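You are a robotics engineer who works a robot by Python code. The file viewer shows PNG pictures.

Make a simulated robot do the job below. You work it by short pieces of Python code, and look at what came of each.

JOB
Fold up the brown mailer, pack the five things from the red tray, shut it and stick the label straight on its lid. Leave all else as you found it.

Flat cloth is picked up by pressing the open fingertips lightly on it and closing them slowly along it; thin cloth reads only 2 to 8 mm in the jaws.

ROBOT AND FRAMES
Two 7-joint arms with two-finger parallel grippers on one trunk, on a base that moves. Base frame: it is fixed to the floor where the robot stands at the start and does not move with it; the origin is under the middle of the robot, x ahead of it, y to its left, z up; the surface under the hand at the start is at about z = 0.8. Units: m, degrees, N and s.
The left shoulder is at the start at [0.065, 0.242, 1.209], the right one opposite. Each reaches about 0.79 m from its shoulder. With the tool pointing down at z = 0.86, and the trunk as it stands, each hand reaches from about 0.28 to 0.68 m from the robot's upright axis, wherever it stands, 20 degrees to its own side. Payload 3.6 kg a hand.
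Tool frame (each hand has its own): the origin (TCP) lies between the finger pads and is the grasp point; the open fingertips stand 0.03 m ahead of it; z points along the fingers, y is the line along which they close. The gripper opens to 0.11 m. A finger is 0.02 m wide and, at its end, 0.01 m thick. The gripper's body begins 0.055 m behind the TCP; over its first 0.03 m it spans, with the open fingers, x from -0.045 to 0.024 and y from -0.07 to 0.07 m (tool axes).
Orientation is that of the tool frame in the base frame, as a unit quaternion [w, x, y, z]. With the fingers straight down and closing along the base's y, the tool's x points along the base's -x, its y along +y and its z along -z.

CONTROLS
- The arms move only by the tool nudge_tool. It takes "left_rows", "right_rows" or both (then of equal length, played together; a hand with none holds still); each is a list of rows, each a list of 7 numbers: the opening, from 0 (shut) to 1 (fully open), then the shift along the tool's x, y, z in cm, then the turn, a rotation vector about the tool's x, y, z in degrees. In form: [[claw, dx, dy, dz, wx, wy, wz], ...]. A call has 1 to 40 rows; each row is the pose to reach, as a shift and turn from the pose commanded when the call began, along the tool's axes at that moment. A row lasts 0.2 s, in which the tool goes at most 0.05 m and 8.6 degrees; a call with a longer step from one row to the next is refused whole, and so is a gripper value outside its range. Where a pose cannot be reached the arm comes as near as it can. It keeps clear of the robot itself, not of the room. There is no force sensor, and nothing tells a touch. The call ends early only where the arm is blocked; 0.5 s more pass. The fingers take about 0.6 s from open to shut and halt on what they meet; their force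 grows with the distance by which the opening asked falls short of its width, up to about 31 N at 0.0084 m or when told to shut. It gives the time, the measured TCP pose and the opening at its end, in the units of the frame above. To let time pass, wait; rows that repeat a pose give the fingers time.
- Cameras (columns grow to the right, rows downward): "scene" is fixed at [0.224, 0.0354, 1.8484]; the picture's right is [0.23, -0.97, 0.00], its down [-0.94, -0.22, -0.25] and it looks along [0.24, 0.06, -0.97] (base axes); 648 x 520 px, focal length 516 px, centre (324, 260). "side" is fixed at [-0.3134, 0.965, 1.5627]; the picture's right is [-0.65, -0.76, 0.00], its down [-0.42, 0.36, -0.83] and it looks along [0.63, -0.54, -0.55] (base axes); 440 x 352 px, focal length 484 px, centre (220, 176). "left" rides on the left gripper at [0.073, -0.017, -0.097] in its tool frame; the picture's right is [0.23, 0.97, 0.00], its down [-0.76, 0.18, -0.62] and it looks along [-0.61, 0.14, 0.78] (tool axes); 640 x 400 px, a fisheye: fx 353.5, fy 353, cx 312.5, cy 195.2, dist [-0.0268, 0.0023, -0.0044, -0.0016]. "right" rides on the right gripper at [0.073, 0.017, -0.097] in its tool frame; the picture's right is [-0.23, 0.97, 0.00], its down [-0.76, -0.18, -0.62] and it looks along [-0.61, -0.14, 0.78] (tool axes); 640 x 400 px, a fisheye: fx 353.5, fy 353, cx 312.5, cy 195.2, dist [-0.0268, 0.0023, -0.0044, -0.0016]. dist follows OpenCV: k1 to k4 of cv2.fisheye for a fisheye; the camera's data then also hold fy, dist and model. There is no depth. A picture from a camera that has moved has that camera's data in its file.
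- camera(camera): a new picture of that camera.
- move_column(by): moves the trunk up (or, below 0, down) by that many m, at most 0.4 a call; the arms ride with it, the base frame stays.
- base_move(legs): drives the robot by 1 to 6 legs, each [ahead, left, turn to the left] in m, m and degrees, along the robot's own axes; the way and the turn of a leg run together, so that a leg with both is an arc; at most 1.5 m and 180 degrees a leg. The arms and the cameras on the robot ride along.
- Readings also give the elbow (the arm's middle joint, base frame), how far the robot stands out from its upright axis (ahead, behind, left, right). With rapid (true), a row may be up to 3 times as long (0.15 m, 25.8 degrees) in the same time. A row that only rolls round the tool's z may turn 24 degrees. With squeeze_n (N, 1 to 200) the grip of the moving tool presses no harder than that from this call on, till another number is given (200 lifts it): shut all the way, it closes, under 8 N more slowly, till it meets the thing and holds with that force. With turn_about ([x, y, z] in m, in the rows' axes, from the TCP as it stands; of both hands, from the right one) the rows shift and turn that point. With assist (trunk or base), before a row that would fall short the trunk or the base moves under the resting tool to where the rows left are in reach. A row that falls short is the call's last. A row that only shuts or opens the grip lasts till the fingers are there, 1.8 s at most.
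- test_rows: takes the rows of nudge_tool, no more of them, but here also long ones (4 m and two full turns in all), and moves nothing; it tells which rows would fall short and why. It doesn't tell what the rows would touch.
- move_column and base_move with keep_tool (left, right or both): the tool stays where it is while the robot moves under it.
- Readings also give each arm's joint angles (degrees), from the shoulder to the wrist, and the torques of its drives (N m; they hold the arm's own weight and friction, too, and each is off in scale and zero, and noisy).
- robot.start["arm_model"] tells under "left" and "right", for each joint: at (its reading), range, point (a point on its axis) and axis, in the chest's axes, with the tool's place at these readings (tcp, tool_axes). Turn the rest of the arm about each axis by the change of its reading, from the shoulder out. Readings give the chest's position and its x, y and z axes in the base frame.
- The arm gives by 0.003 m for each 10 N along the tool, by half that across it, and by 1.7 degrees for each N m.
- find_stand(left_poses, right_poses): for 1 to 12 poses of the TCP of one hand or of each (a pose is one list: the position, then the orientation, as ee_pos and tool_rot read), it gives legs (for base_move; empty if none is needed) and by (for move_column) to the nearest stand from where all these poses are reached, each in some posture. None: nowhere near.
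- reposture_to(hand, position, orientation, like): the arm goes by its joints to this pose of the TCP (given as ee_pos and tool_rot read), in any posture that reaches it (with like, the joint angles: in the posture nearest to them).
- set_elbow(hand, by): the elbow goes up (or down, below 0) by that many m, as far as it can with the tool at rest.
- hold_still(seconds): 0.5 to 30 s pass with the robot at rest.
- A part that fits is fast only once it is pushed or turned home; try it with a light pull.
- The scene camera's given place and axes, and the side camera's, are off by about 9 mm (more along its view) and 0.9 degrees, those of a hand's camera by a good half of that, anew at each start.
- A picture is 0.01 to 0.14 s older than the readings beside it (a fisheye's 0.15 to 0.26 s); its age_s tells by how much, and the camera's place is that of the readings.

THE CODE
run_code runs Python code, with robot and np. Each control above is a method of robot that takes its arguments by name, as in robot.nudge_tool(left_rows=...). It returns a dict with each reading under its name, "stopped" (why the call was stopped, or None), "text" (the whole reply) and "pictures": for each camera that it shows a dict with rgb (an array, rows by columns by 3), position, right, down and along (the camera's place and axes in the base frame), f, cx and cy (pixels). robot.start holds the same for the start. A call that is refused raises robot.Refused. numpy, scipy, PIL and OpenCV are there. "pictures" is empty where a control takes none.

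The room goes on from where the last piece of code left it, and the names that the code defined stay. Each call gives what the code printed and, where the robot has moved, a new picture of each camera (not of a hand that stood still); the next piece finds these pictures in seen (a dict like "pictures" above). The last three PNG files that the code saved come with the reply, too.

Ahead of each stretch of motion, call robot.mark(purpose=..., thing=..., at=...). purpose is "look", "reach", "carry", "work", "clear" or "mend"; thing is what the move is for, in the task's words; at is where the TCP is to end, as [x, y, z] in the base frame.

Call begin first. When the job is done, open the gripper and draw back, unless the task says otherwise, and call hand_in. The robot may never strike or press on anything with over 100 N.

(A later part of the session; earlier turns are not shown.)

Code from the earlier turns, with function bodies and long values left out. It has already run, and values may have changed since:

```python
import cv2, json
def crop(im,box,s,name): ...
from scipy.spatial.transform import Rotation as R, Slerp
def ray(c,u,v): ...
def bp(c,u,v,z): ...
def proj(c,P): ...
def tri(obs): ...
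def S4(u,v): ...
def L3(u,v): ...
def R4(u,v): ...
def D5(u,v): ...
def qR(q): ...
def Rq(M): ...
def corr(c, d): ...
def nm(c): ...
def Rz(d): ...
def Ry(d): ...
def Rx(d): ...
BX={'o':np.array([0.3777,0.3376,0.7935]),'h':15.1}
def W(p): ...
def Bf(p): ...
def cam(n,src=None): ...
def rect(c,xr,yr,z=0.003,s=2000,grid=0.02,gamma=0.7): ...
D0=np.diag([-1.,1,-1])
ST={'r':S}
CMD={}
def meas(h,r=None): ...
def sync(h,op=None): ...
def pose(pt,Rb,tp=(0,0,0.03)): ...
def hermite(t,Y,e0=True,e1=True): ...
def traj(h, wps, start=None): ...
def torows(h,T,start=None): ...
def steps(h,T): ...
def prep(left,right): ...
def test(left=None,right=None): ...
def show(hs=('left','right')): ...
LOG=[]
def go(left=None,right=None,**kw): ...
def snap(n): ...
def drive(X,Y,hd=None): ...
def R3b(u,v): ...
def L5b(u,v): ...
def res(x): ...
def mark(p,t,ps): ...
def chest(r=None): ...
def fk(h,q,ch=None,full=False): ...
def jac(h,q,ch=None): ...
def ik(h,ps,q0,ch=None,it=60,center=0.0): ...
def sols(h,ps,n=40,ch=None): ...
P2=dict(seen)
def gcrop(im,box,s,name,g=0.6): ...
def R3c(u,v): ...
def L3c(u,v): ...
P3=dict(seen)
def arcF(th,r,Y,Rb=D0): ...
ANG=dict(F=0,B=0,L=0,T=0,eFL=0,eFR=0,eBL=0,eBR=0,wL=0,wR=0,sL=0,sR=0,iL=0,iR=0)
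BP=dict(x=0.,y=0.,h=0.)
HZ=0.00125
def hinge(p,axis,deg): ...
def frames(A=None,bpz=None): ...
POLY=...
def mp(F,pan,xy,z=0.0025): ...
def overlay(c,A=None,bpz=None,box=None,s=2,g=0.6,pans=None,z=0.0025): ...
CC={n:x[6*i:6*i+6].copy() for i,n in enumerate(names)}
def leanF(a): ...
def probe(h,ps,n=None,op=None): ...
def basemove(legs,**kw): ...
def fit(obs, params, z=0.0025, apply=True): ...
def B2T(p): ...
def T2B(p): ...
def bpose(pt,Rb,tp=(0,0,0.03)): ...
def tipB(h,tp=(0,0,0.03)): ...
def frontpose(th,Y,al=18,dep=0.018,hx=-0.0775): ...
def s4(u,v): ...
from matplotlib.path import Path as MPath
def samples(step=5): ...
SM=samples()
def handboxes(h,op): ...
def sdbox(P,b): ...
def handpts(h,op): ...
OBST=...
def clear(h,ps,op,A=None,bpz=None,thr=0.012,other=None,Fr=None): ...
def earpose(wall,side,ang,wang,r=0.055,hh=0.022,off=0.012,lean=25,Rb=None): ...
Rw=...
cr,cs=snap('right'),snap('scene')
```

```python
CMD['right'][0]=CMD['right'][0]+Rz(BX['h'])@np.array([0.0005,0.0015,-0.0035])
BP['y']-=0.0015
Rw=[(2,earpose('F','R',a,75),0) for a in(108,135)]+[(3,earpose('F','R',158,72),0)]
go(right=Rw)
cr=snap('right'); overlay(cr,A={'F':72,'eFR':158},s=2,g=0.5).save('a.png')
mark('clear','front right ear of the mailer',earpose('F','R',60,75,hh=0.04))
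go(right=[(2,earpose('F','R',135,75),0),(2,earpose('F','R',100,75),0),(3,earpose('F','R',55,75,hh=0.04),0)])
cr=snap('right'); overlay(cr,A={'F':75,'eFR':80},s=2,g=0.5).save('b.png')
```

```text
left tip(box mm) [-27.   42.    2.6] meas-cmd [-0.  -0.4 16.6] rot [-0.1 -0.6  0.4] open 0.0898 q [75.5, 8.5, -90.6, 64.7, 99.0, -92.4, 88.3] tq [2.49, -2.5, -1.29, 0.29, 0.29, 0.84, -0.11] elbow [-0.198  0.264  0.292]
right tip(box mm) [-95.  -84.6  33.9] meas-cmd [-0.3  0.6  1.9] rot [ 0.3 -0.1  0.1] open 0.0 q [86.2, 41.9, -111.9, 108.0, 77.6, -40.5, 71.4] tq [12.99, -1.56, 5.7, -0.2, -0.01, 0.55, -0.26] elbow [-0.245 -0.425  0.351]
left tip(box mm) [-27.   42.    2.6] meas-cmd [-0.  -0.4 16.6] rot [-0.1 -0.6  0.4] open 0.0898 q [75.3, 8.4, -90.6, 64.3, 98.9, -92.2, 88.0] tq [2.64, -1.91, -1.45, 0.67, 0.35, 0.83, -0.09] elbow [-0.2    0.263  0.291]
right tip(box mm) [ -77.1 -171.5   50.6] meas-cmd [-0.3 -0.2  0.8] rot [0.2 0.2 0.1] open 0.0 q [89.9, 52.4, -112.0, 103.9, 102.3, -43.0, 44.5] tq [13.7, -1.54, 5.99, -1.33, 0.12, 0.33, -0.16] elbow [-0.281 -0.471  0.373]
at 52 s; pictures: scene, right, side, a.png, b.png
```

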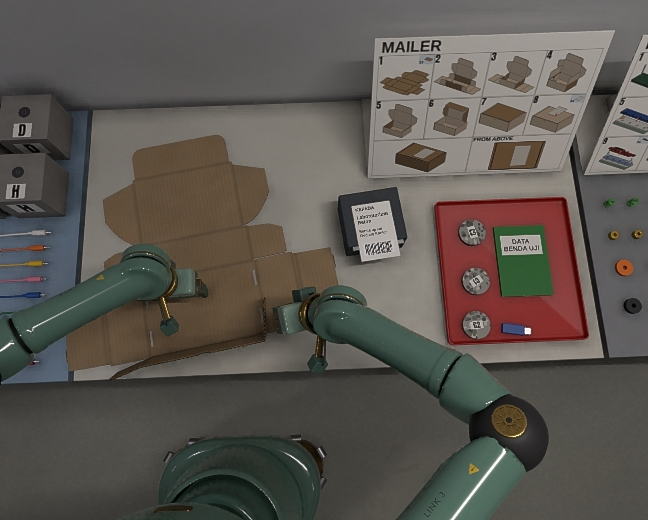

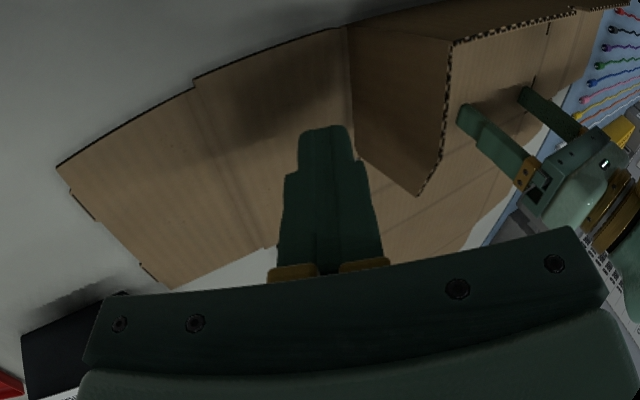

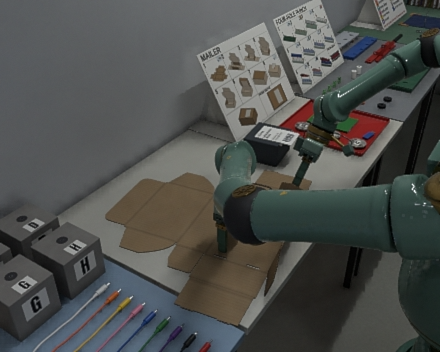

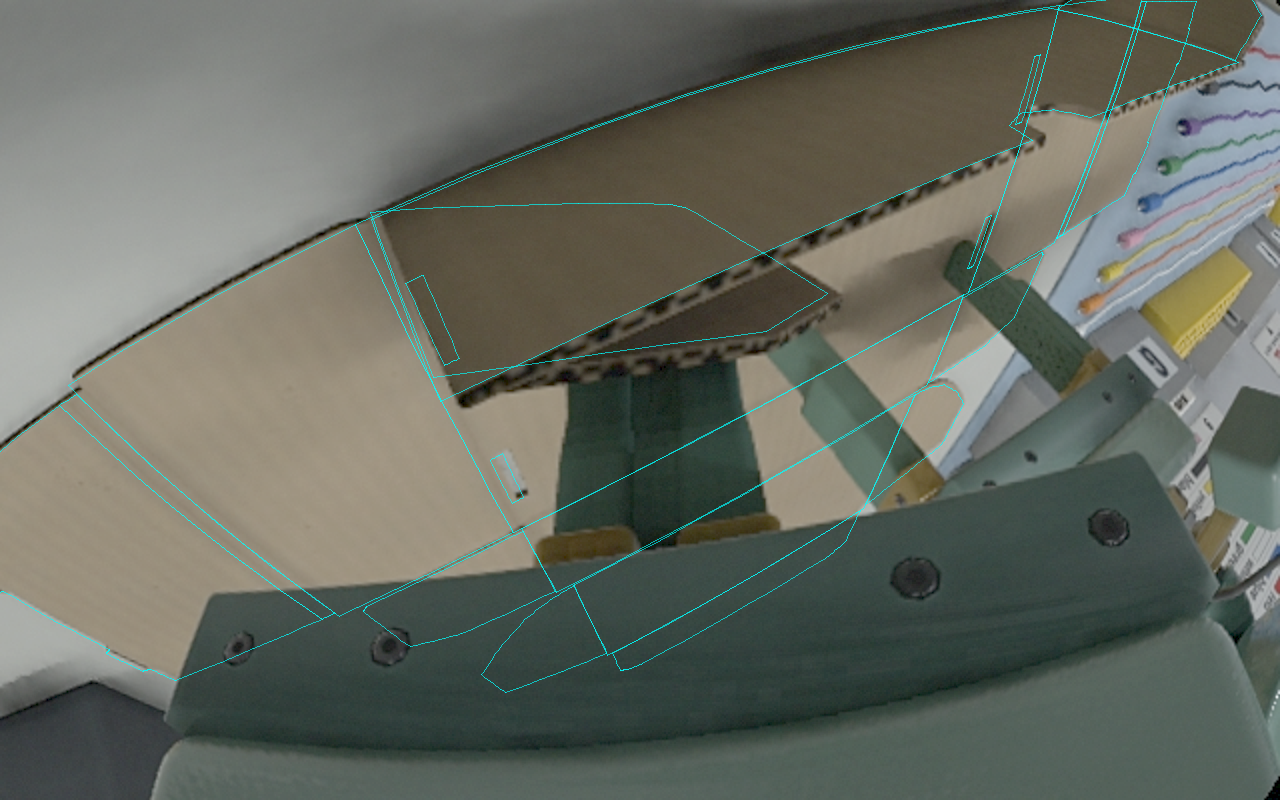

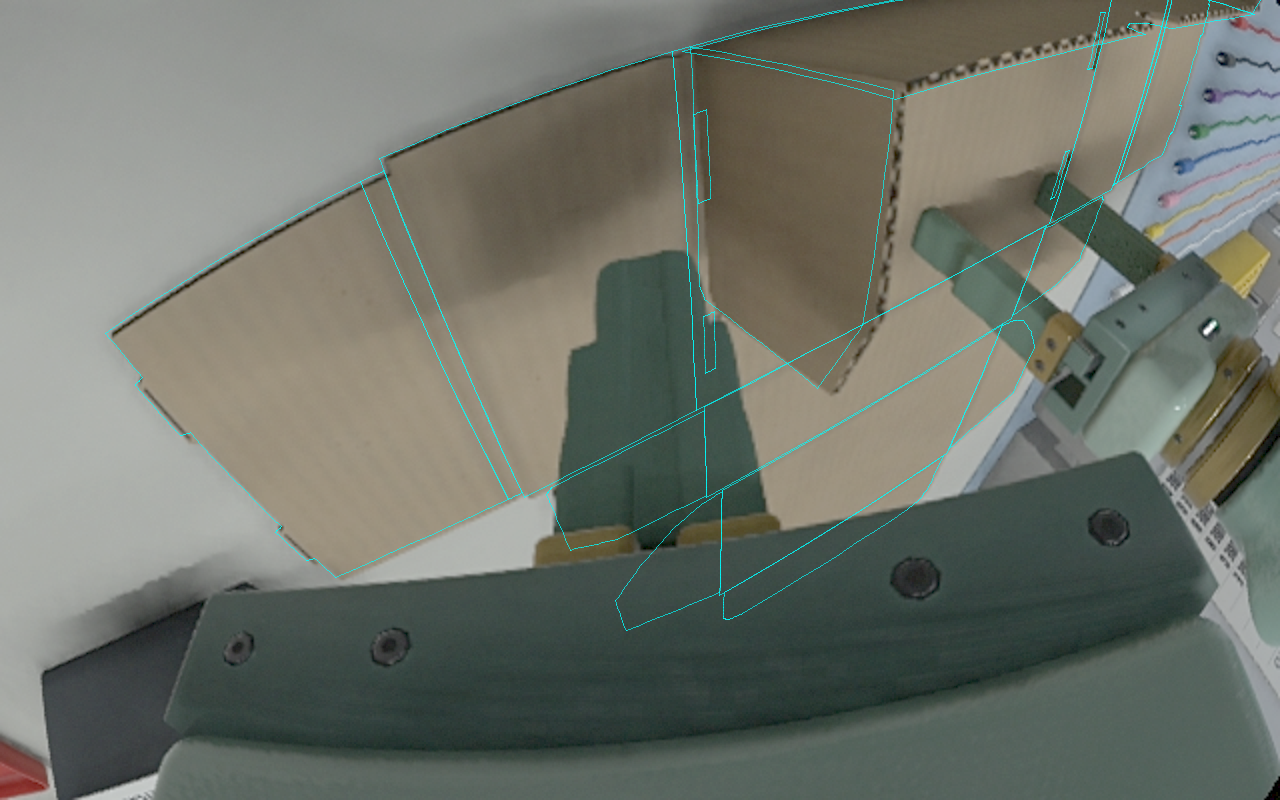

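```python
ANG.update(F=73,eFR=81)
print('table edge',[Bf(bp(corr(P3['right'],CC['right']),60+u/3,90+v/3,0.8))[:2] for u,v in((20,262),(400,140),(900,22))])
print([Bf(bp(corr(P2['right'],CC['right']),60+u/3,90+v/3,0.8))[:2] for u,v in((20,247),(400,123),(900,8))])
BPs=dict(BP)
def backpose(th,r=0.078,Y=0.095,beta=0,gam=0,roll=None):
    t=np.radians(th);up=np.array([np.cos(t),0,np.sin(t)]);out=np.array([np.sin(t),0,-np.cos(t)])
    p=np.array([0.0775,Y,HZ])+up*r+out*0.00125
    z=-np.array([0,1.,0])*np.cos(np.radians(beta))*np.cos(np.radians(gam))-out*np.sin(np.radians(beta))*np.cos(np.radians(gam))-up*np.sin(np.radians(gam))
    rr=np.radians(th if roll is None else roll);xx=np.array([-np.sin(rr),0,np.cos(rr)]);xx=xx-z*(xx@z);xx/=np.linalg.norm(xx)
    Rb=np.array([xx,np.cross(z,xx),z]).T
    cs_=np.array([[a,b,0.03] for a in(-.01,.01) for b in(-.01,.01)]);d=(cs_@Rb.T)@(-out)
    ctr=np.array([0,0,0.03]);lead=d.max()-(Rb@ctr)@(-out)
    return bpose(p+out*lead,Rb)
BP.update(x=-0.127,y=-0.005,h=0)
BK=[(50,0.095,0,8,40),(60,0.088,3,10,52),(75,0.08,8,14,68),(90,0.074,12,18,82),(105,0.07,17,20,92),(120,0.068,24,20,100),(135,0.066,32,18,104),(148,0.064,40,14,106)]
hold=bpose([-0.035,0.0,0.0],leanF(12))
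q=None
for th,r_,be,ga,ro in BK:
    ps=backpose(th,r_,0.095,be,ga,ro)
    print(th,clear('left',ps,0,{'B':th,'L':min(0,114-th),'eBL':min(0,(127-th)*1.1)},other=list(hold)+[0.8]))
    if q is None: so=sols('left',ps); q=[s_[0] for s_ in so] or [np.array(ST['r']['left_joint angles'])]
    q2=[]
    for qq in q:
        a=ik('left',ps,qq);q2.append(a[0]);print('   ',np.round(a[0]),round(a[1],3),round(a[2],1),np.round(Bf(a[3]),2))
    q=q2
print(clear('right',hold,0.8,{'B':148,'L':-34}))
ins=bpose([0.165,0.09,0.04],Rx(-75)@Rz(90)@D0)
def pl(ps): return [float(v) for v in list(ps[0])+Rq(ps[1])]
pinch=bpose([-0.0775-0.025*np.cos(np.radians(73)),0.05,0.025],Ry(-17)@Rz(90)@D0)
print(robot.find_stand(left_poses=[pl(ins)]+[pl(backpose(th,r_,0.095,be,ga,ro)) for th,r_,be,ga,ro in BK],right_poses=[pl(hold),pl(pinch)])['text'])
BP.update(BPs)
```

```text
table edge [array([-0.1858, -0.1755]), array([-0.1867, -0.0902]), array([-0.1874, -0.0176])]
[array([-0.1867, -0.1886]), array([-0.1873, -0.0955]), array([-0.1873, -0.0157])]
50 ['f+tip/B:9', 'f+tip/L:0', 'f-tip/L:2', 'f+/eBL:9', 'body/eBL:-3', 'f+tip/wL:0', 'f+/wL:-2', 'f-tip/wL:2', 'f-/wL:1', 'body/wL:-5', 'table:-2']
    [  60.   10.  -43.   16.  161. -113.   62.] 0.027 2.1 [-0.23  0.28  0.24]
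60 ['f+tip/B:2', 'f+/B:11', 'f-tip/B:12', 'f+tip/L:1', 'f-tip/L:2', 'f+tip/eBL:7', 'f+/eBL:3', 'body/eBL:-2', 'f+tip/wL:1', 'f+/wL:1', 'f-tip/wL:2', 'f-/wL:2', 'body/wL:-3', 'table:3']
    [  60.   11.  -43.   16.  161. -115.   51.] 0.014 0.9 [-0.23  0.28  0.24]
75 ['f+tip/B:1', 'f+/B:12', 'f-tip/B:4', 'f+tip/L:1', 'f-tip/L:2', 'f+tip/eBL:3', 'f+/eBL:2', 'f-tip/eBL:11', 'body/eBL:1', 'f+tip/wL:2', 'f+/wL:4', 'f-tip/wL:3', 'f-/wL:4', 'body/wL:3', 'table:15']
    [  58.   15.  -43.   29.  157. -112.   41.] 0.0 0.0 [-0.24  0.31  0.23]
90 ['f+tip/B:1', 'f-tip/B:2', 'f+tip/L:2', 'f-tip/L:2', 'f+tip/eBL:3', 'f+/eBL:4', 'f-tip/eBL:8', 'body/eBL:4', 'f+tip/wL:3', 'f+/wL:6', 'f-tip/wL:3', 'f-/wL:6', 'body/wL:8']
    [  51.   22.  -44.   51.  148. -101.   34.] 0.0 0.0 [-0.27  0.35  0.21]
105 ['f+tip/B:0', 'f-tip/B:3', 'f+tip/L:4', 'f-tip/L:3', 'f+tip/eBL:4', 'f+/eBL:6', 'f-tip/eBL:8', 'body/eBL:8', 'f+tip/wL:5', 'f+/wL:9', 'f-tip/wL:5', 'f-/wL:9']
    [ 47.  27. -43.  65. 139. -95.  31.] 0.0 0.0 [-0.29  0.37  0.21]
120 ['f+tip/B:1', 'f-tip/B:4', 'f+tip/L:6', 'f-tip/L:5', 'f+tip/eBL:5', 'f+/eBL:9', 'f-tip/eBL:11', 'f+tip/wL:7', 'f-tip/wL:7', 'cam/wL:9']
    [ 45.  30. -44.  74. 132. -90.  29.] 0.0 0.0 [-0.3   0.39  0.2 ]
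135 ['f+tip/B:1', 'f-tip/B:5', 'f+tip/L:7', 'f-tip/L:7', 'f+tip/eBL:7', 'f+/eBL:9', 'f+tip/wL:9', 'f-tip/wL:9', 'cam/wL:1']
    [ 43.  33. -45.  82. 125. -86.  32.] 0.0 0.0 [-0.31  0.4   0.2 ]
148 ['f+tip/B:1', 'f-tip/B:6', 'f+tip/L:8', 'f-tip/L:8', 'f+tip/eBL:7', 'f+/eBL:8', 'body/eBL:10', 'f+tip/wL:10', 'f-tip/wL:11', 'cam/wL:-5']
    [ 43.  34. -48.  87. 118. -85.  37.] 0.0 0.0 [-0.32  0.4   0.2 ]
['f+tip/base:-4', 'f-tip/base:-4', 'body/L:-15', 'wrist/L:-24', 'wrist/T:-37', 'table:-2']
legs: [[0.0, -0.075, 0.0]]
by: -0.2
at 52 s; pictures: scene, side
```

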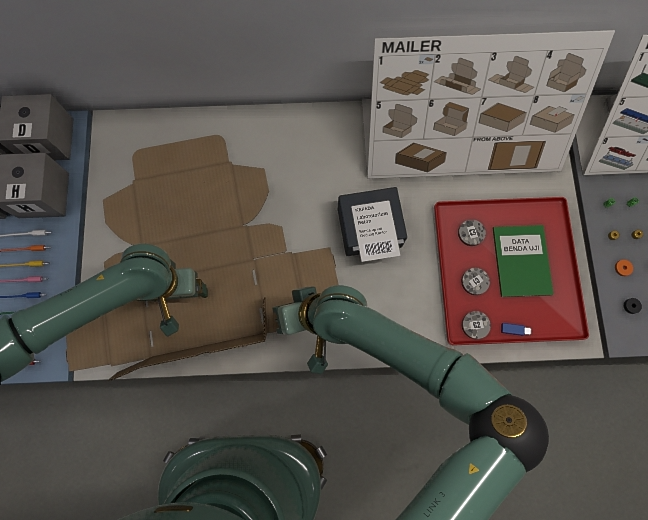

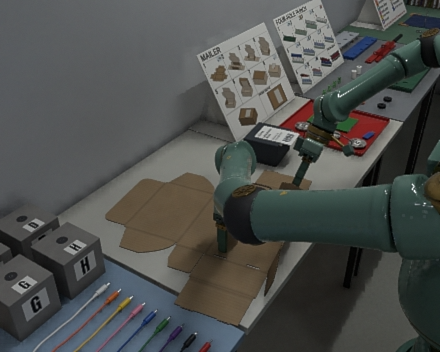

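```python
BP.update(x=-0.127,y=-0.005,h=2)
BK=[(50,0.105,0,10,40),(60,0.094,3,12,52),(75,0.082,8,14,66),(90,0.074,12,18,78),(105,0.07,17,20,86),(120,0.068,24,20,90),(135,0.066,32,16,92),(148,0.064,40,10,92)]
LP=[backpose(th,r_,0.095,be,ga,ro) for th,r_,be,ga,ro in BK]
for (th,*_),ps in zip(BK,LP): print(th,[s_ for s_ in clear('left',ps,0,{'B':th,'L':min(0,110-th),'eBL':min(0,(127-th)*1.1)}) if not s_.startswith('f')])
ins=bpose([0.165,0.09,0.04],Rx(-75)@Rz(90)@D0)
hold=bpose([-0.025,0.0,0.0],leanF(20))
def pinchF(Y,wang=73,hh=0.025): w=np.radians(wang); return bpose([-0.0775-hh*np.cos(w),Y,HZ+hh*np.sin(w)],Ry(wang-90)@Rz(90)@D0)
print(robot.find_stand(left_poses=[pl(ins)]+[pl(p) for p in LP])['text'])
print(robot.find_stand(left_poses=[pl(ins)])['text'])
print(robot.find_stand(left_poses=[pl(ins)]+[pl(p) for p in LP],right_poses=[pl(hold),pl(pinchF(-0.03))])['text'])
c0,C0=chest()
for dz,dx in((-0.1,0),(-0.15,0),(-0.2,0),(-0.15,0.03)):
    ch=(c0+[0,0,dz]+Rz(15)@[dx,0,0],C0);q=[60,10,-43,16,161,-113,62];print(dz,dx)
    for ps in [ins]+LP[::2]:
        q,e,a,el=ik('left',ps,q,ch,center=0.3);print('   ',np.round(q),round(e,3),round(a,1),np.round(Bf(el),2))
BP.update(BPs)
```

```text
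50 ['body/eBL:0', 'body/wL:-6', 'table:9']
60 ['body/eBL:1', 'body/wL:-4', 'table:11']
75 ['body/eBL:2', 'body/wL:4', 'table:17']
90 ['body/eBL:5', 'body/wL:10']
105 ['body/eBL:8', 'cam/wL:9']
120 ['cam/wL:3']
135 ['body/eBL:12', 'cam/wL:-2']
148 ['body/eBL:9', 'cam/wL:-8']
legs: []
by: -0.2
legs: []
by: -0.2
legs: [[0.0, 0.0, -15.0]]
by: -0.1
-0.1 0
    [ 52.  17. -25.  53. 133. -97. 123.] 0.0 0.0 [-0.26  0.33  0.12]
    [  54.   12.  -12.   46.  138. -116.   90.] 0.0 0.0 [-0.25  0.3   0.12]
    [  49.   19.  -22.   62.  144. -112.   70.] 0.0 0.0 [-0.27  0.34  0.11]
    [ 47.  30. -32.  82. 137. -99.  57.] 0.0 0.0 [-0.29  0.39  0.11]
    [ 48.  37. -42.  94. 130. -91.  58.] 0.0 0.0 [-0.3   0.42  0.13]
-0.15 0
    [ 55.  23. -31.  61. 138. -92. 129.] 0.0 0.0 [-0.26  0.35  0.08]
    [  55.   16.  -18.   55.  142. -111.   96.] 0.0 0.0 [-0.25  0.32  0.08]
    [  52.   22.  -24.   69.  147. -109.   76.] 0.0 0.0 [-0.27  0.35  0.07]
    [ 52.  32. -34.  86. 140. -98.  64.] 0.0 0.0 [-0.28  0.4   0.08]
    [ 55.  40. -44.  98. 134. -91.  64.] 0.0 0.0 [-0.29  0.43  0.11]
-0.2 0
    [ 59.  27. -35.  67. 141. -89. 134.] 0.0 0.0 [-0.25  0.37  0.05]
    [  58.   19.  -21.   61.  145. -108.  101.] 0.0 0.0 [-0.24  0.34  0.05]
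    [  56.   25.  -26.   73.  149. -107.   82.] 0.0 0.0 [-0.26  0.37  0.04]
    [ 57.  34. -35.  89. 143. -98.  69.] 0.0 0.0 [-0.27  0.41  0.06]
    [ 62.  41. -45.  99. 139. -92.  70.] 0.0 0.0 [-0.28  0.44  0.08]
-0.15 0.03
    [ 51.  29. -35.  73. 139. -85. 129.] 0.0 0.0 [-0.25  0.38  0.07]
    [  49.   22.  -22.   68.  145. -103.   96.] 0.0 0.0 [-0.24  0.35  0.06]
    [  47.   27.  -26.   79.  147. -103.   76.] 0.0 0.0 [-0.26  0.38  0.06]
    [ 48.  37. -34.  95. 139. -94.  64.] 0.0 0.0 [-0.27  0.42  0.08]
    [ 52.  44. -44. 105. 133. -87.  65.] 0.0 0.0 [-0.28  0.45  0.11]
at 52 s; pictures: scene, side
```

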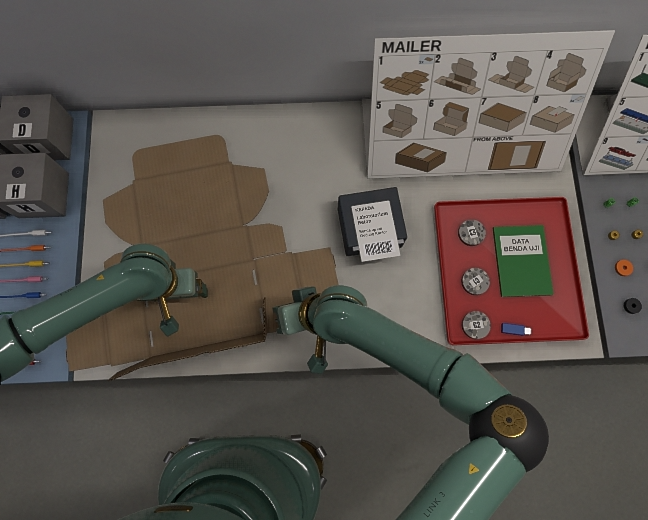

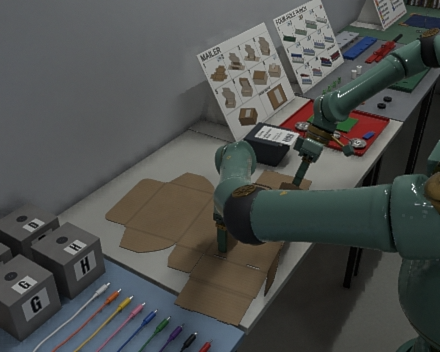

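```python
def sh(ps,d): return (ps[0]+Rz(BX['h'])@np.array(d,float),ps[1])
def back(ps,d): return (ps[0]-ps[1][:,2]*d,ps[1])
def mid(a,b,f,d=(0,0,0)):
    M=a[1]@R.from_rotvec(f*R.from_matrix(a[1].T@b[1]).as_rotvec()).as_matrix()
    tip=(1-f)*(a[0]+a[1][:,2]*.03)+f*(b[0]+b[1][:,2]*.03)
    return sh((tip-M[:,2]*.03,M),d)
def joints(h,wps,every=2):
    q=ST['r'][h+'_joint angles']
    for i,(p,M,o) in enumerate(traj(h,wps)):
        q,e,a,el=ik(h,(p,M),q,center=0.1,it=15)
        if i%every==0: print(h,i,np.round(q),round(e,4),np.round(Bf(el),2))
def chk(Lw=None,Rw=None,A=None,thr=0.012,skip=()):
    T,n=prep(Lw,Rw)
    for i in range(n):
        for h in T:
            oh='left' if h=='right' else 'right';o=T[oh][i] if oh in T else CMD[oh]
            c=[s_ for s_ in clear(h,T[h][i],T[h][i][2],A(i) if callable(A) else A,thr=thr,other=o) if not s_.startswith(skip or '~')]
            if c: print(i+1,h,c)
preL=pose([0.025,0.20,0.05],Rz(8)@Rx(-72)@Rz(90)@D0)
hovR=back(pinchF(-0.04),0.068)
L0=CMD['left'][:2]
Lw=[(4,sh(L0,[0,0.01,0.07]),0.7),(7,mid(L0,sh(preL,[0,0,0.1]),0.5,[0,0,0.06]),0.3),(11,sh(preL,[0,0,0.1]),0)]
Rw=[(7,mid(CMD['right'][:2],sh(hovR,[0,0,0.1]),0.35,[0,-0.03,0.05]),0.15),(15,sh(hovR,[0,0,0.1]),0.35)]
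chk(Lw,Rw);test(Lw,Rw);joints('left',Lw,3);joints('right',Rw,3)
```

```text
1 left ['f+tip/base:-5', 'f-tip/base:-5', 'table:-6']
2 left ['f+tip/base:12', 'f-tip/base:12', 'table:14']
left rows 22 max step [ 0.023 10.999]
right rows 22 max step [0.021 6.206]
every row is in reach
left 0 [ 73.   8. -88.  62.  97. -94.  86.] 0.0 [-0.21  0.26  0.28]
left 3 [  76.   12.  -83.   72.  103. -104.   94.] 0.0 [-0.2   0.28  0.3 ]
left 6 [  78.   18.  -76.   70.  116. -105.   97.] 0.0 [-0.2   0.32  0.32]
left 9 [  74.   26.  -66.   63.  132. -103.  103.] 0.0 [-0.22  0.36  0.31]
left 12 [  69.   30.  -57.   59.  139. -103.  107.] 0.0 [-0.23  0.38  0.29]
left 15 [  61.   33.  -45.   58.  143. -100.  114.] 0.0 [-0.26  0.4   0.27]
left 18 [ 53.  34. -35.  59. 144. -96. 121.] 0.0 [-0.28  0.41  0.24]
left 21 [ 49.  33. -28.  61. 142. -95. 125.] 0.0 [-0.29  0.41  0.23]
right 0 [  85.   53. -105.  104.  101.  -48.   46.] 0.0 [-0.29 -0.47  0.36]
right 3 [ 82.  55. -91. 111. 102. -67.  45.] 0.0 [-0.3  -0.48  0.36]
right 6 [ 84.  54. -84. 117. 106. -83.  42.] 0.0 [-0.29 -0.47  0.37]
right 9 [ 84.  51. -82. 121. 106. -92.  39.] 0.0 [-0.28 -0.46  0.37]
right 12 [ 88.  45. -84. 124. 106. -99.  37.] 0.0 [-0.25 -0.44  0.37]
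right 15 [  92.   38.  -88.  126.  106. -103.   35.] 0.0 [-0.23 -0.41  0.39]
right 18 [  96.   32.  -91.  127.  105. -105.   33.] 0.0 [-0.21 -0.38  0.41]
right 21 [  98.   30.  -93.  127.  105. -105.   31.] 0.0 [-0.21 -0.36  0.42]
at 52 s; pictures: scene, side
```

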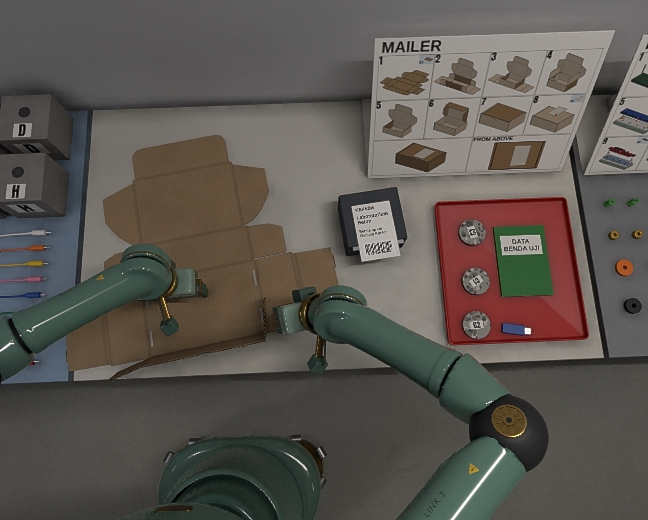

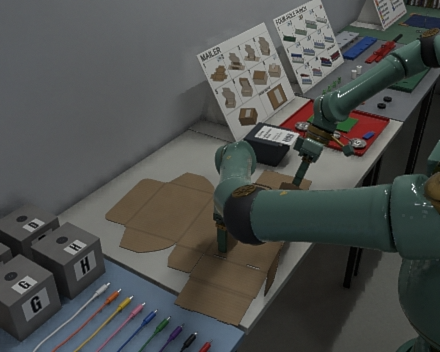

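```python
Lw=[(4,sh(L0,[0,0.01,0.07]),0.7),(9,mid(L0,sh(preL,[0,0,0.1]),0.5,[0,0,0.06]),0.3),(11,sh(preL,[0,0,0.1]),0)]
Rw=[(7,mid(CMD['right'][:2],sh(hovR,[0,0,0.1]),0.35,[0,-0.03,0.05]),0.15),(15,sh(hovR,[0,0,0.1]),0.35)]
print(steps('left',traj('left',Lw)))
mark('reach','front wall and back wall of the mailer',hovR)
go(Lw,Rw)
def column(by,**kw):
    old={h:meas(h) for h in CMD}
    r=robot.move_column(by=by,**kw); ST['r']=r; LOG.append(r)
    for h in CMD:
        if kw.get('keep_tool') not in (h,'both'): CMD[h][0]=CMD[h][0]+[0,0,by]
    print(r['stopped'],r['chest position'],r['chest axes'],r['trunk travel left (down, up)']); show(); return r
column(-0.1)
```

```text
(np.float64(0.023563944267540778), np.float64(8.584052883915374))
left tip(box mm) [ 22.  200.  151.6] meas-cmd [-3.   0.   1.6] rot [-0.1 -0.1  0.2] open 0.0 q [51.5, 39.4, -39.3, 63.9, 149.4, -86.9, 119.7] tq [15.2, 5.41, 5.23, 4.0, 0.88, 0.34, 0.03] elbow [-0.295  0.431  0.245]
right tip(box mm) [-150.3  -64.2  192.4] meas-cmd [-0.8  1.   2.2] rot [0.2 0.1 0.1] open 0.0384 q [116.4, 26.5, -110.4, 127.5, 103.2, -83.6, 27.1] tq [13.91, -2.02, 5.56, -2.94, -0.43, -0.11, -0.18] elbow [-0.209 -0.35   0.495]
None [-0.0824, 0.214, 1.1118] [[0.9414, 0.2534, -0.2226], [-0.2599, 0.9656, 0.0], [0.2149, 0.0578, 0.9749]] [-0.224, 0.539]
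left tip(box mm) [ 21.  200.1  53.4] meas-cmd [-4.   0.1  3.4] rot [ 0.1 -0.2  0.1] open 0.0 q [50.3, 44.9, -37.0, 76.0, 148.2, -81.6, 120.8] tq [13.43, 5.87, 5.49, 3.51, 0.92, 0.32, -0.02] elbow [-0.293  0.455  0.14 ]
right tip(box mm) [-150.3  -65.5   92.8] meas-cmd [-0.9 -0.4  2.6] rot [ 0.1 -0.1  0.1] open 0.0384 q [126.2, 24.7, -112.8, 134.0, 102.3, -81.3, 34.0] tq [12.1, -2.2, 4.81, -3.51, -0.46, -0.06, -0.21] elbow [-0.182 -0.343  0.415]
at 60 s; pictures: scene, right, left, side
```

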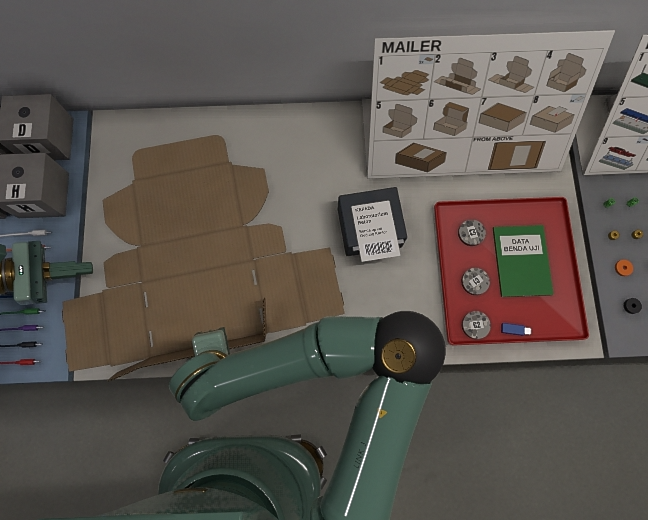

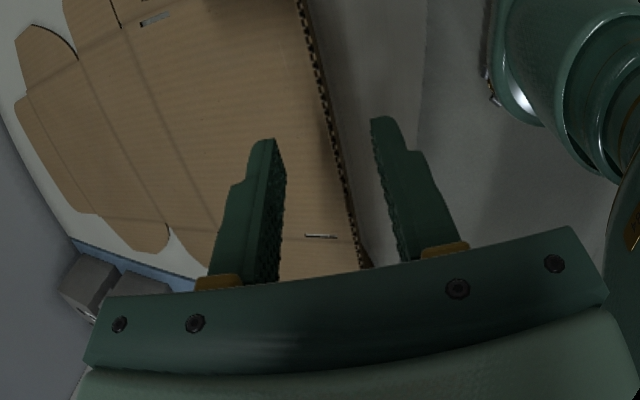

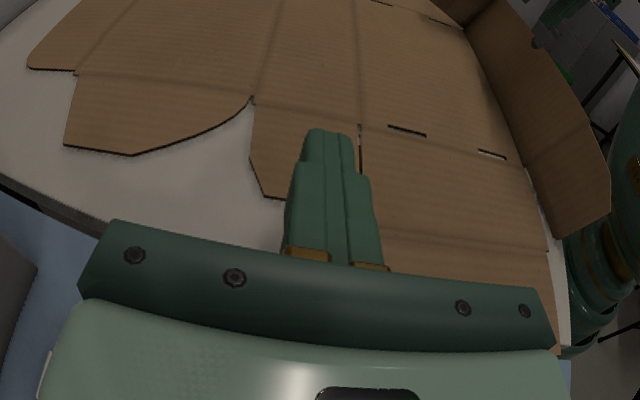

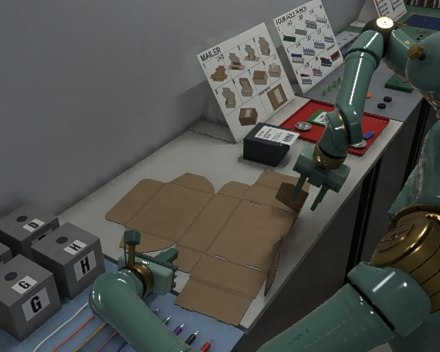

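```python
def rollB(ps,rho,Y0=-0.119):
    o=W(B2T([0,Y0,0]));Rw_=Rz(BX['h']+BP['h']);G=Rw_@Rx(rho)@Rw_.T
    return (G@(ps[0]-o)+o,G@ps[1])
def framesR(rho,A=None):
    F=frames({**dict(sR=rho,eBR=rho,wR=rho),**(A or {})})
    T0=frames()['base'];G=np.eye(4);G[:3,:3]=Rx(rho);G[:3,3]=np.array([0,-0.119,0])-Rx(rho)@[0,-0.119,0];G=T0@G@np.linalg.inv(T0)
    return {k:G@v for k,v in F.items()}
overlay(cam('right'),s=2).save('a.png');overlay(cam('left'),s=2).save('b.png')
pin0=pinchF(-0.04);BPs=dict(BP)
BP.update(x=-0.127,y=-0.005,h=2)
pin1=pinchF(-0.04);pin2=rollB(pin1,20);hold=bpose([-0.025,0.0,0.0],leanF(20))
BP.update(BPs)
Rw=[(5,pin0,0.35),(3,pin0,0),(9,pin1,0),(7,pin2,0)]
test(None,Rw);joints('right',Rw,3)
print(probe('right',[pin0,pin1,back(pin1,0.07),back(hold,0.09),hold]))
```

```text
right rows 24 max step [0.02  4.252]
right hand would fall short: row 21, 22, 23, 24 (row 21: joint 4 at its end (1 is at the shoulder); short by 0.007 m and 4.0 degrees; the last pose is in reach with the trunk moved by 0.05 m; with assist the robot looks for a place from which the rows are in reach)
right 0 [ 121.   25. -110.  133.  101.  -86.   35.] 0.0 [-0.17 -0.35  0.39]
right 3 [ 105.   27. -106.  128.   93.  -93.   34.] 0.0 [-0.16 -0.35  0.31]
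right 6 [ 100.   28. -102.  128.   92.  -99.   34.] 0.0 [-0.17 -0.36  0.29]
right 9 [  97.   27. -100.  129.   93. -102.   38.] 0.0 [-0.17 -0.35  0.28]
right 12 [  99.   23. -103.  134.   95. -106.   52.] 0.0 [-0.16 -0.33  0.28]
right 15 [ 101.   18. -106.  138.   96. -107.   64.] 0.0 [-0.15 -0.31  0.29]
right 18 [ 100.   22. -105.  141.   93. -105.   64.] 0.0 [-0.16 -0.33  0.29]
right 21 [ 92.  36. -97. 142.  82. -98.  54.] 0.0346 [-0.19 -0.4   0.26]
right hand would fall short: row 4 (row 4: the arm would meet the robot's body; short by 0.025 m and 36.0 degrees; another posture of the arm reaches the last pose; with assist the robot looks for a place from which the rows are in reach)
at 60 s; pictures: scene, side, a.png, b.png
```

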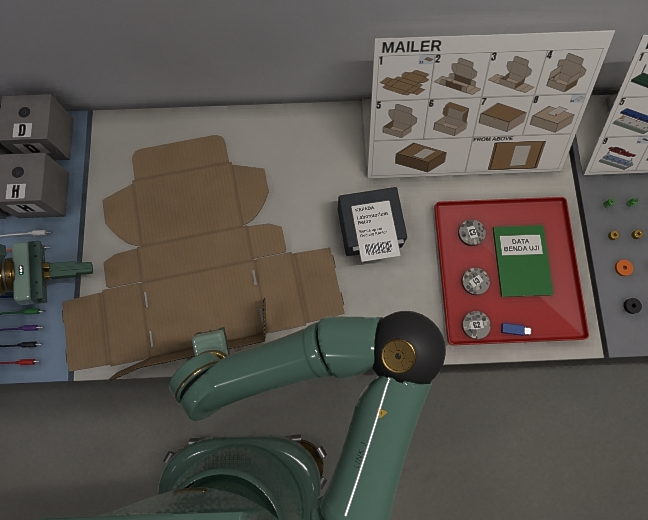

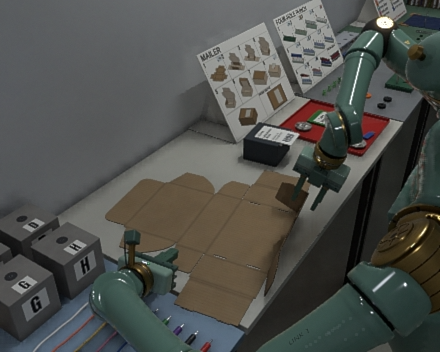

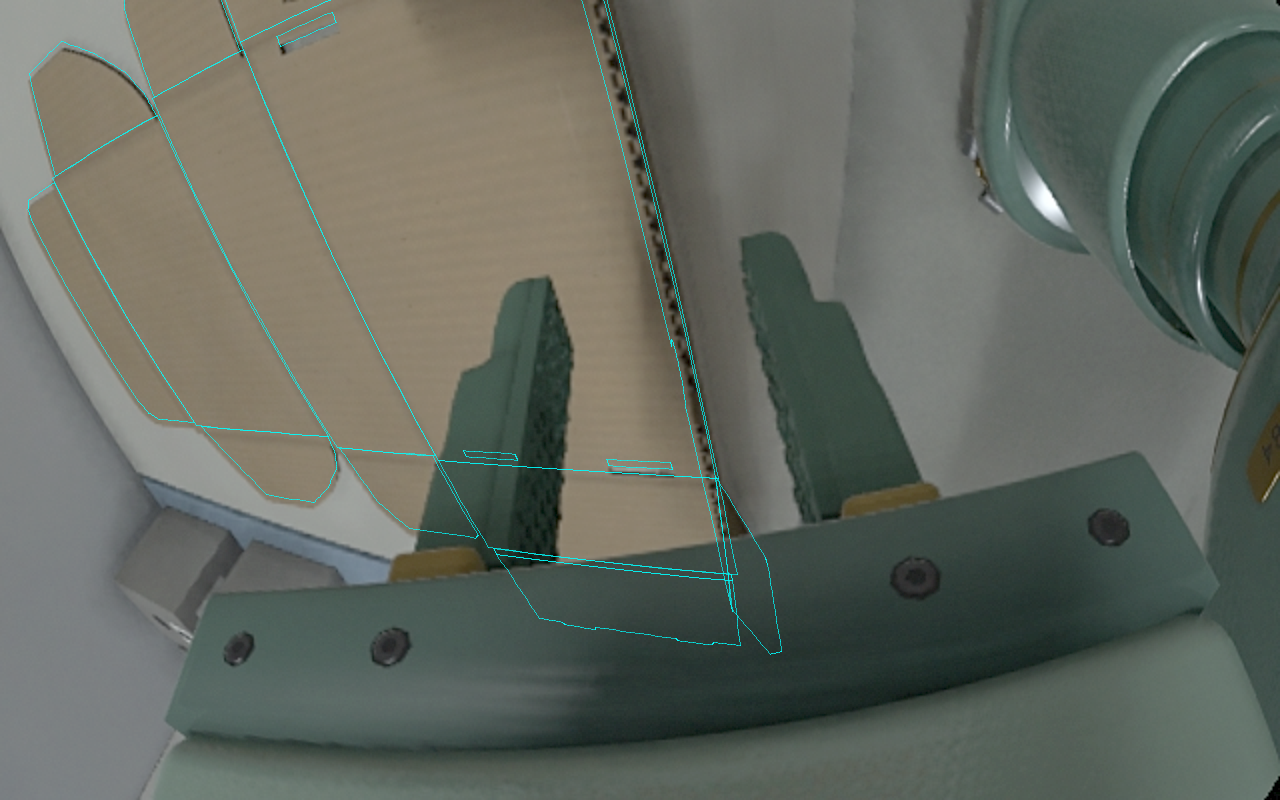

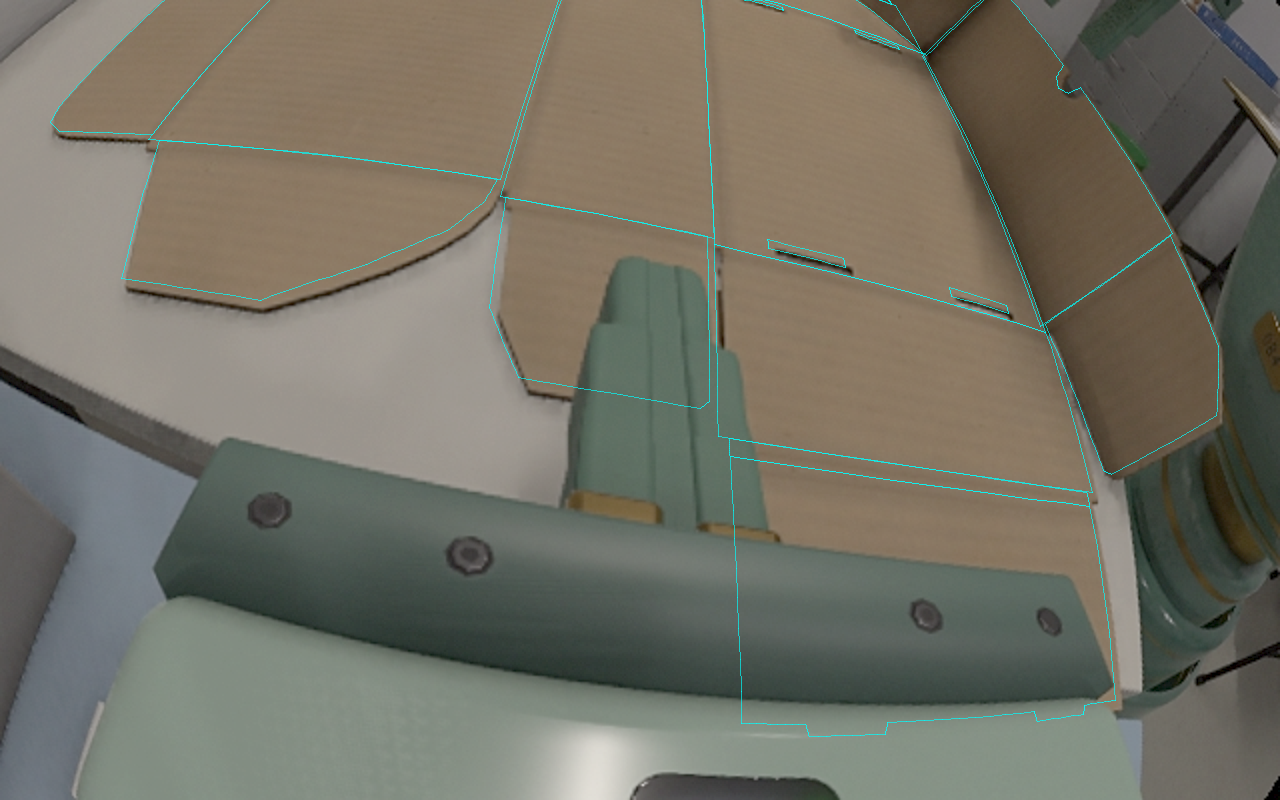

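```python
BP['y']=-0.0055
basemove([[-0.05,0,0]],keep_tool='both')
pin0=pinchF(-0.04);BPs=dict(BP)
BP.update(x=-0.127,y=-0.005,h=2)
pin1=pinchF(-0.04);pin2=rollB(pin1,20);hold=bpose([-0.025,0.0,0.0],leanF(20))
ins=bpose([0.165,0.09,0.04],Rx(-75)@Rz(90)@D0)
print(probe('left',[ins]+LP))
BP.update(BPs)
Rw=[(5,pin0,0.35),(3,pin0,0),(9,pin1,0),(7,pin2,0)]
test(None,Rw)
print(probe('right',[pin0,pin1,back(pin1,0.07),back(hold,0.09),hold]))
```

```text
None time: 61.5
 [-0.6044  0.0057 -0.8   ] 15.2
left tip(box mm) [ 22.  199.3  52.1] meas-cmd [-3.  -0.7  2.1] rot [ 0.  -0.1  0.1] open 0.0 q [60.2, 36.5, -39.3, 57.9, 149.4, -89.9, 119.7] tq [16.1, 4.78, 4.48, 4.17, 0.82, 0.48, 0.01] elbow [-0.296  0.42   0.148]
right tip(box mm) [-149.6  -65.9   91.2] meas-cmd [-0.1 -0.8  1. ] rot [ 0.2  0.2 -0. ] open 0.0384 q [123.6, 26.0, -112.3, 124.4, 103.7, -80.6, 23.0] tq [12.98, -1.13, 5.6, -3.48, -0.43, -0.04, -0.13] elbow [-0.229 -0.346  0.402]
every row is in reach
right rows 24 max step [0.02  4.252]
every row is in reach
every row is in reach
at 61 s; pictures: scene, side
```

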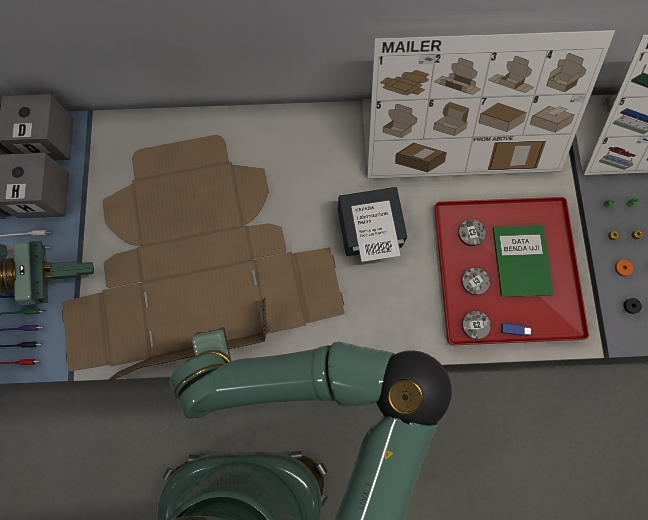

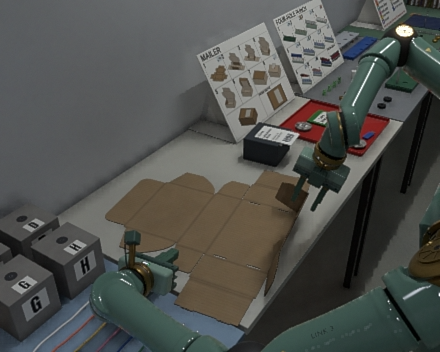

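```python
mark('reach','front wall of the mailer',pin0)
go(right=[(5,pin0,0.3),(4,pin0,0)])
BP.update(x=-0.127,y=-0.005,h=2)
for rho in(0,10,20): print(rho,clear('left',CMD['left'],0,Fr=framesR(rho),thr=0.02))
mark('carry','brown mailer',pin2)
go(right=[(9,sh(pin1,[0,0,0.002]),0),(8,sh(pin2,[0,0,0.001]),0)])
def overlayF(c,F,**kw):
    global frames
    old=frames; frames=lambda A=None,bpz=None:F
    try: return overlay(c,**kw)
    finally: frames=old
FR=framesR(20)
overlayF(snap('left'),FR).save('a.png');overlayF(snap('scene'),FR,box=(40,120,360,420),s=4).save('b.png')
```

```text
left tip(box mm) [ 22.4 199.1  51.7] meas-cmd [-2.6 -0.9  1.7] rot [ 0.  -0.1  0.3] open 0.0 q [60.1, 36.5, -39.3, 58.1, 149.3, -89.7, 119.7] tq [16.08, 4.98, 4.93, 3.92, 0.87, 0.35, 0.01] elbow [-0.296  0.42   0.148]
right tip(box mm) [-129.2  -59.9   26.7] meas-cmd [ 0.7 -0.7  1.5] rot [-0.1  0.   0.1] open 0.0026 q [114.1, 23.1, -115.6, 118.2, 92.6, -77.6, 22.5] tq [14.7, -1.19, 5.82, -2.21, -0.31, -0.04, -0.13] elbow [-0.206 -0.335  0.353]
0 ['cables:23']
10 ['f+tip/eBL:18', 'body/iL:14', 'cables:23']
20 ['cables:23']
left tip(box mm) [ 22.3 198.8  51.9] meas-cmd [-2.7 -1.2  1.9] rot [ 0.  -0.1  0.3] open 0.0 q [60.1, 36.5, -39.3, 58.1, 149.3, -89.7, 119.7] tq [15.93, 5.0, 4.84, 4.11, 0.87, 0.44, 0.03] elbow [-0.296  0.42   0.148]
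right tip(box mm) [-210.2  -61.5   53.2] meas-cmd [-0.3 -0.2  1.6] rot [-0.5  0.1  0.1] open 0.0026 q [112.5, 38.4, -113.2, 140.3, 77.2, -69.3, 41.2] tq [12.26, -2.17, 5.56, -1.33, -0.4, 0.36, -0.06] elbow [-0.245 -0.408  0.342]
at 68 s; pictures: scene, right, side, a.png, b.png
```

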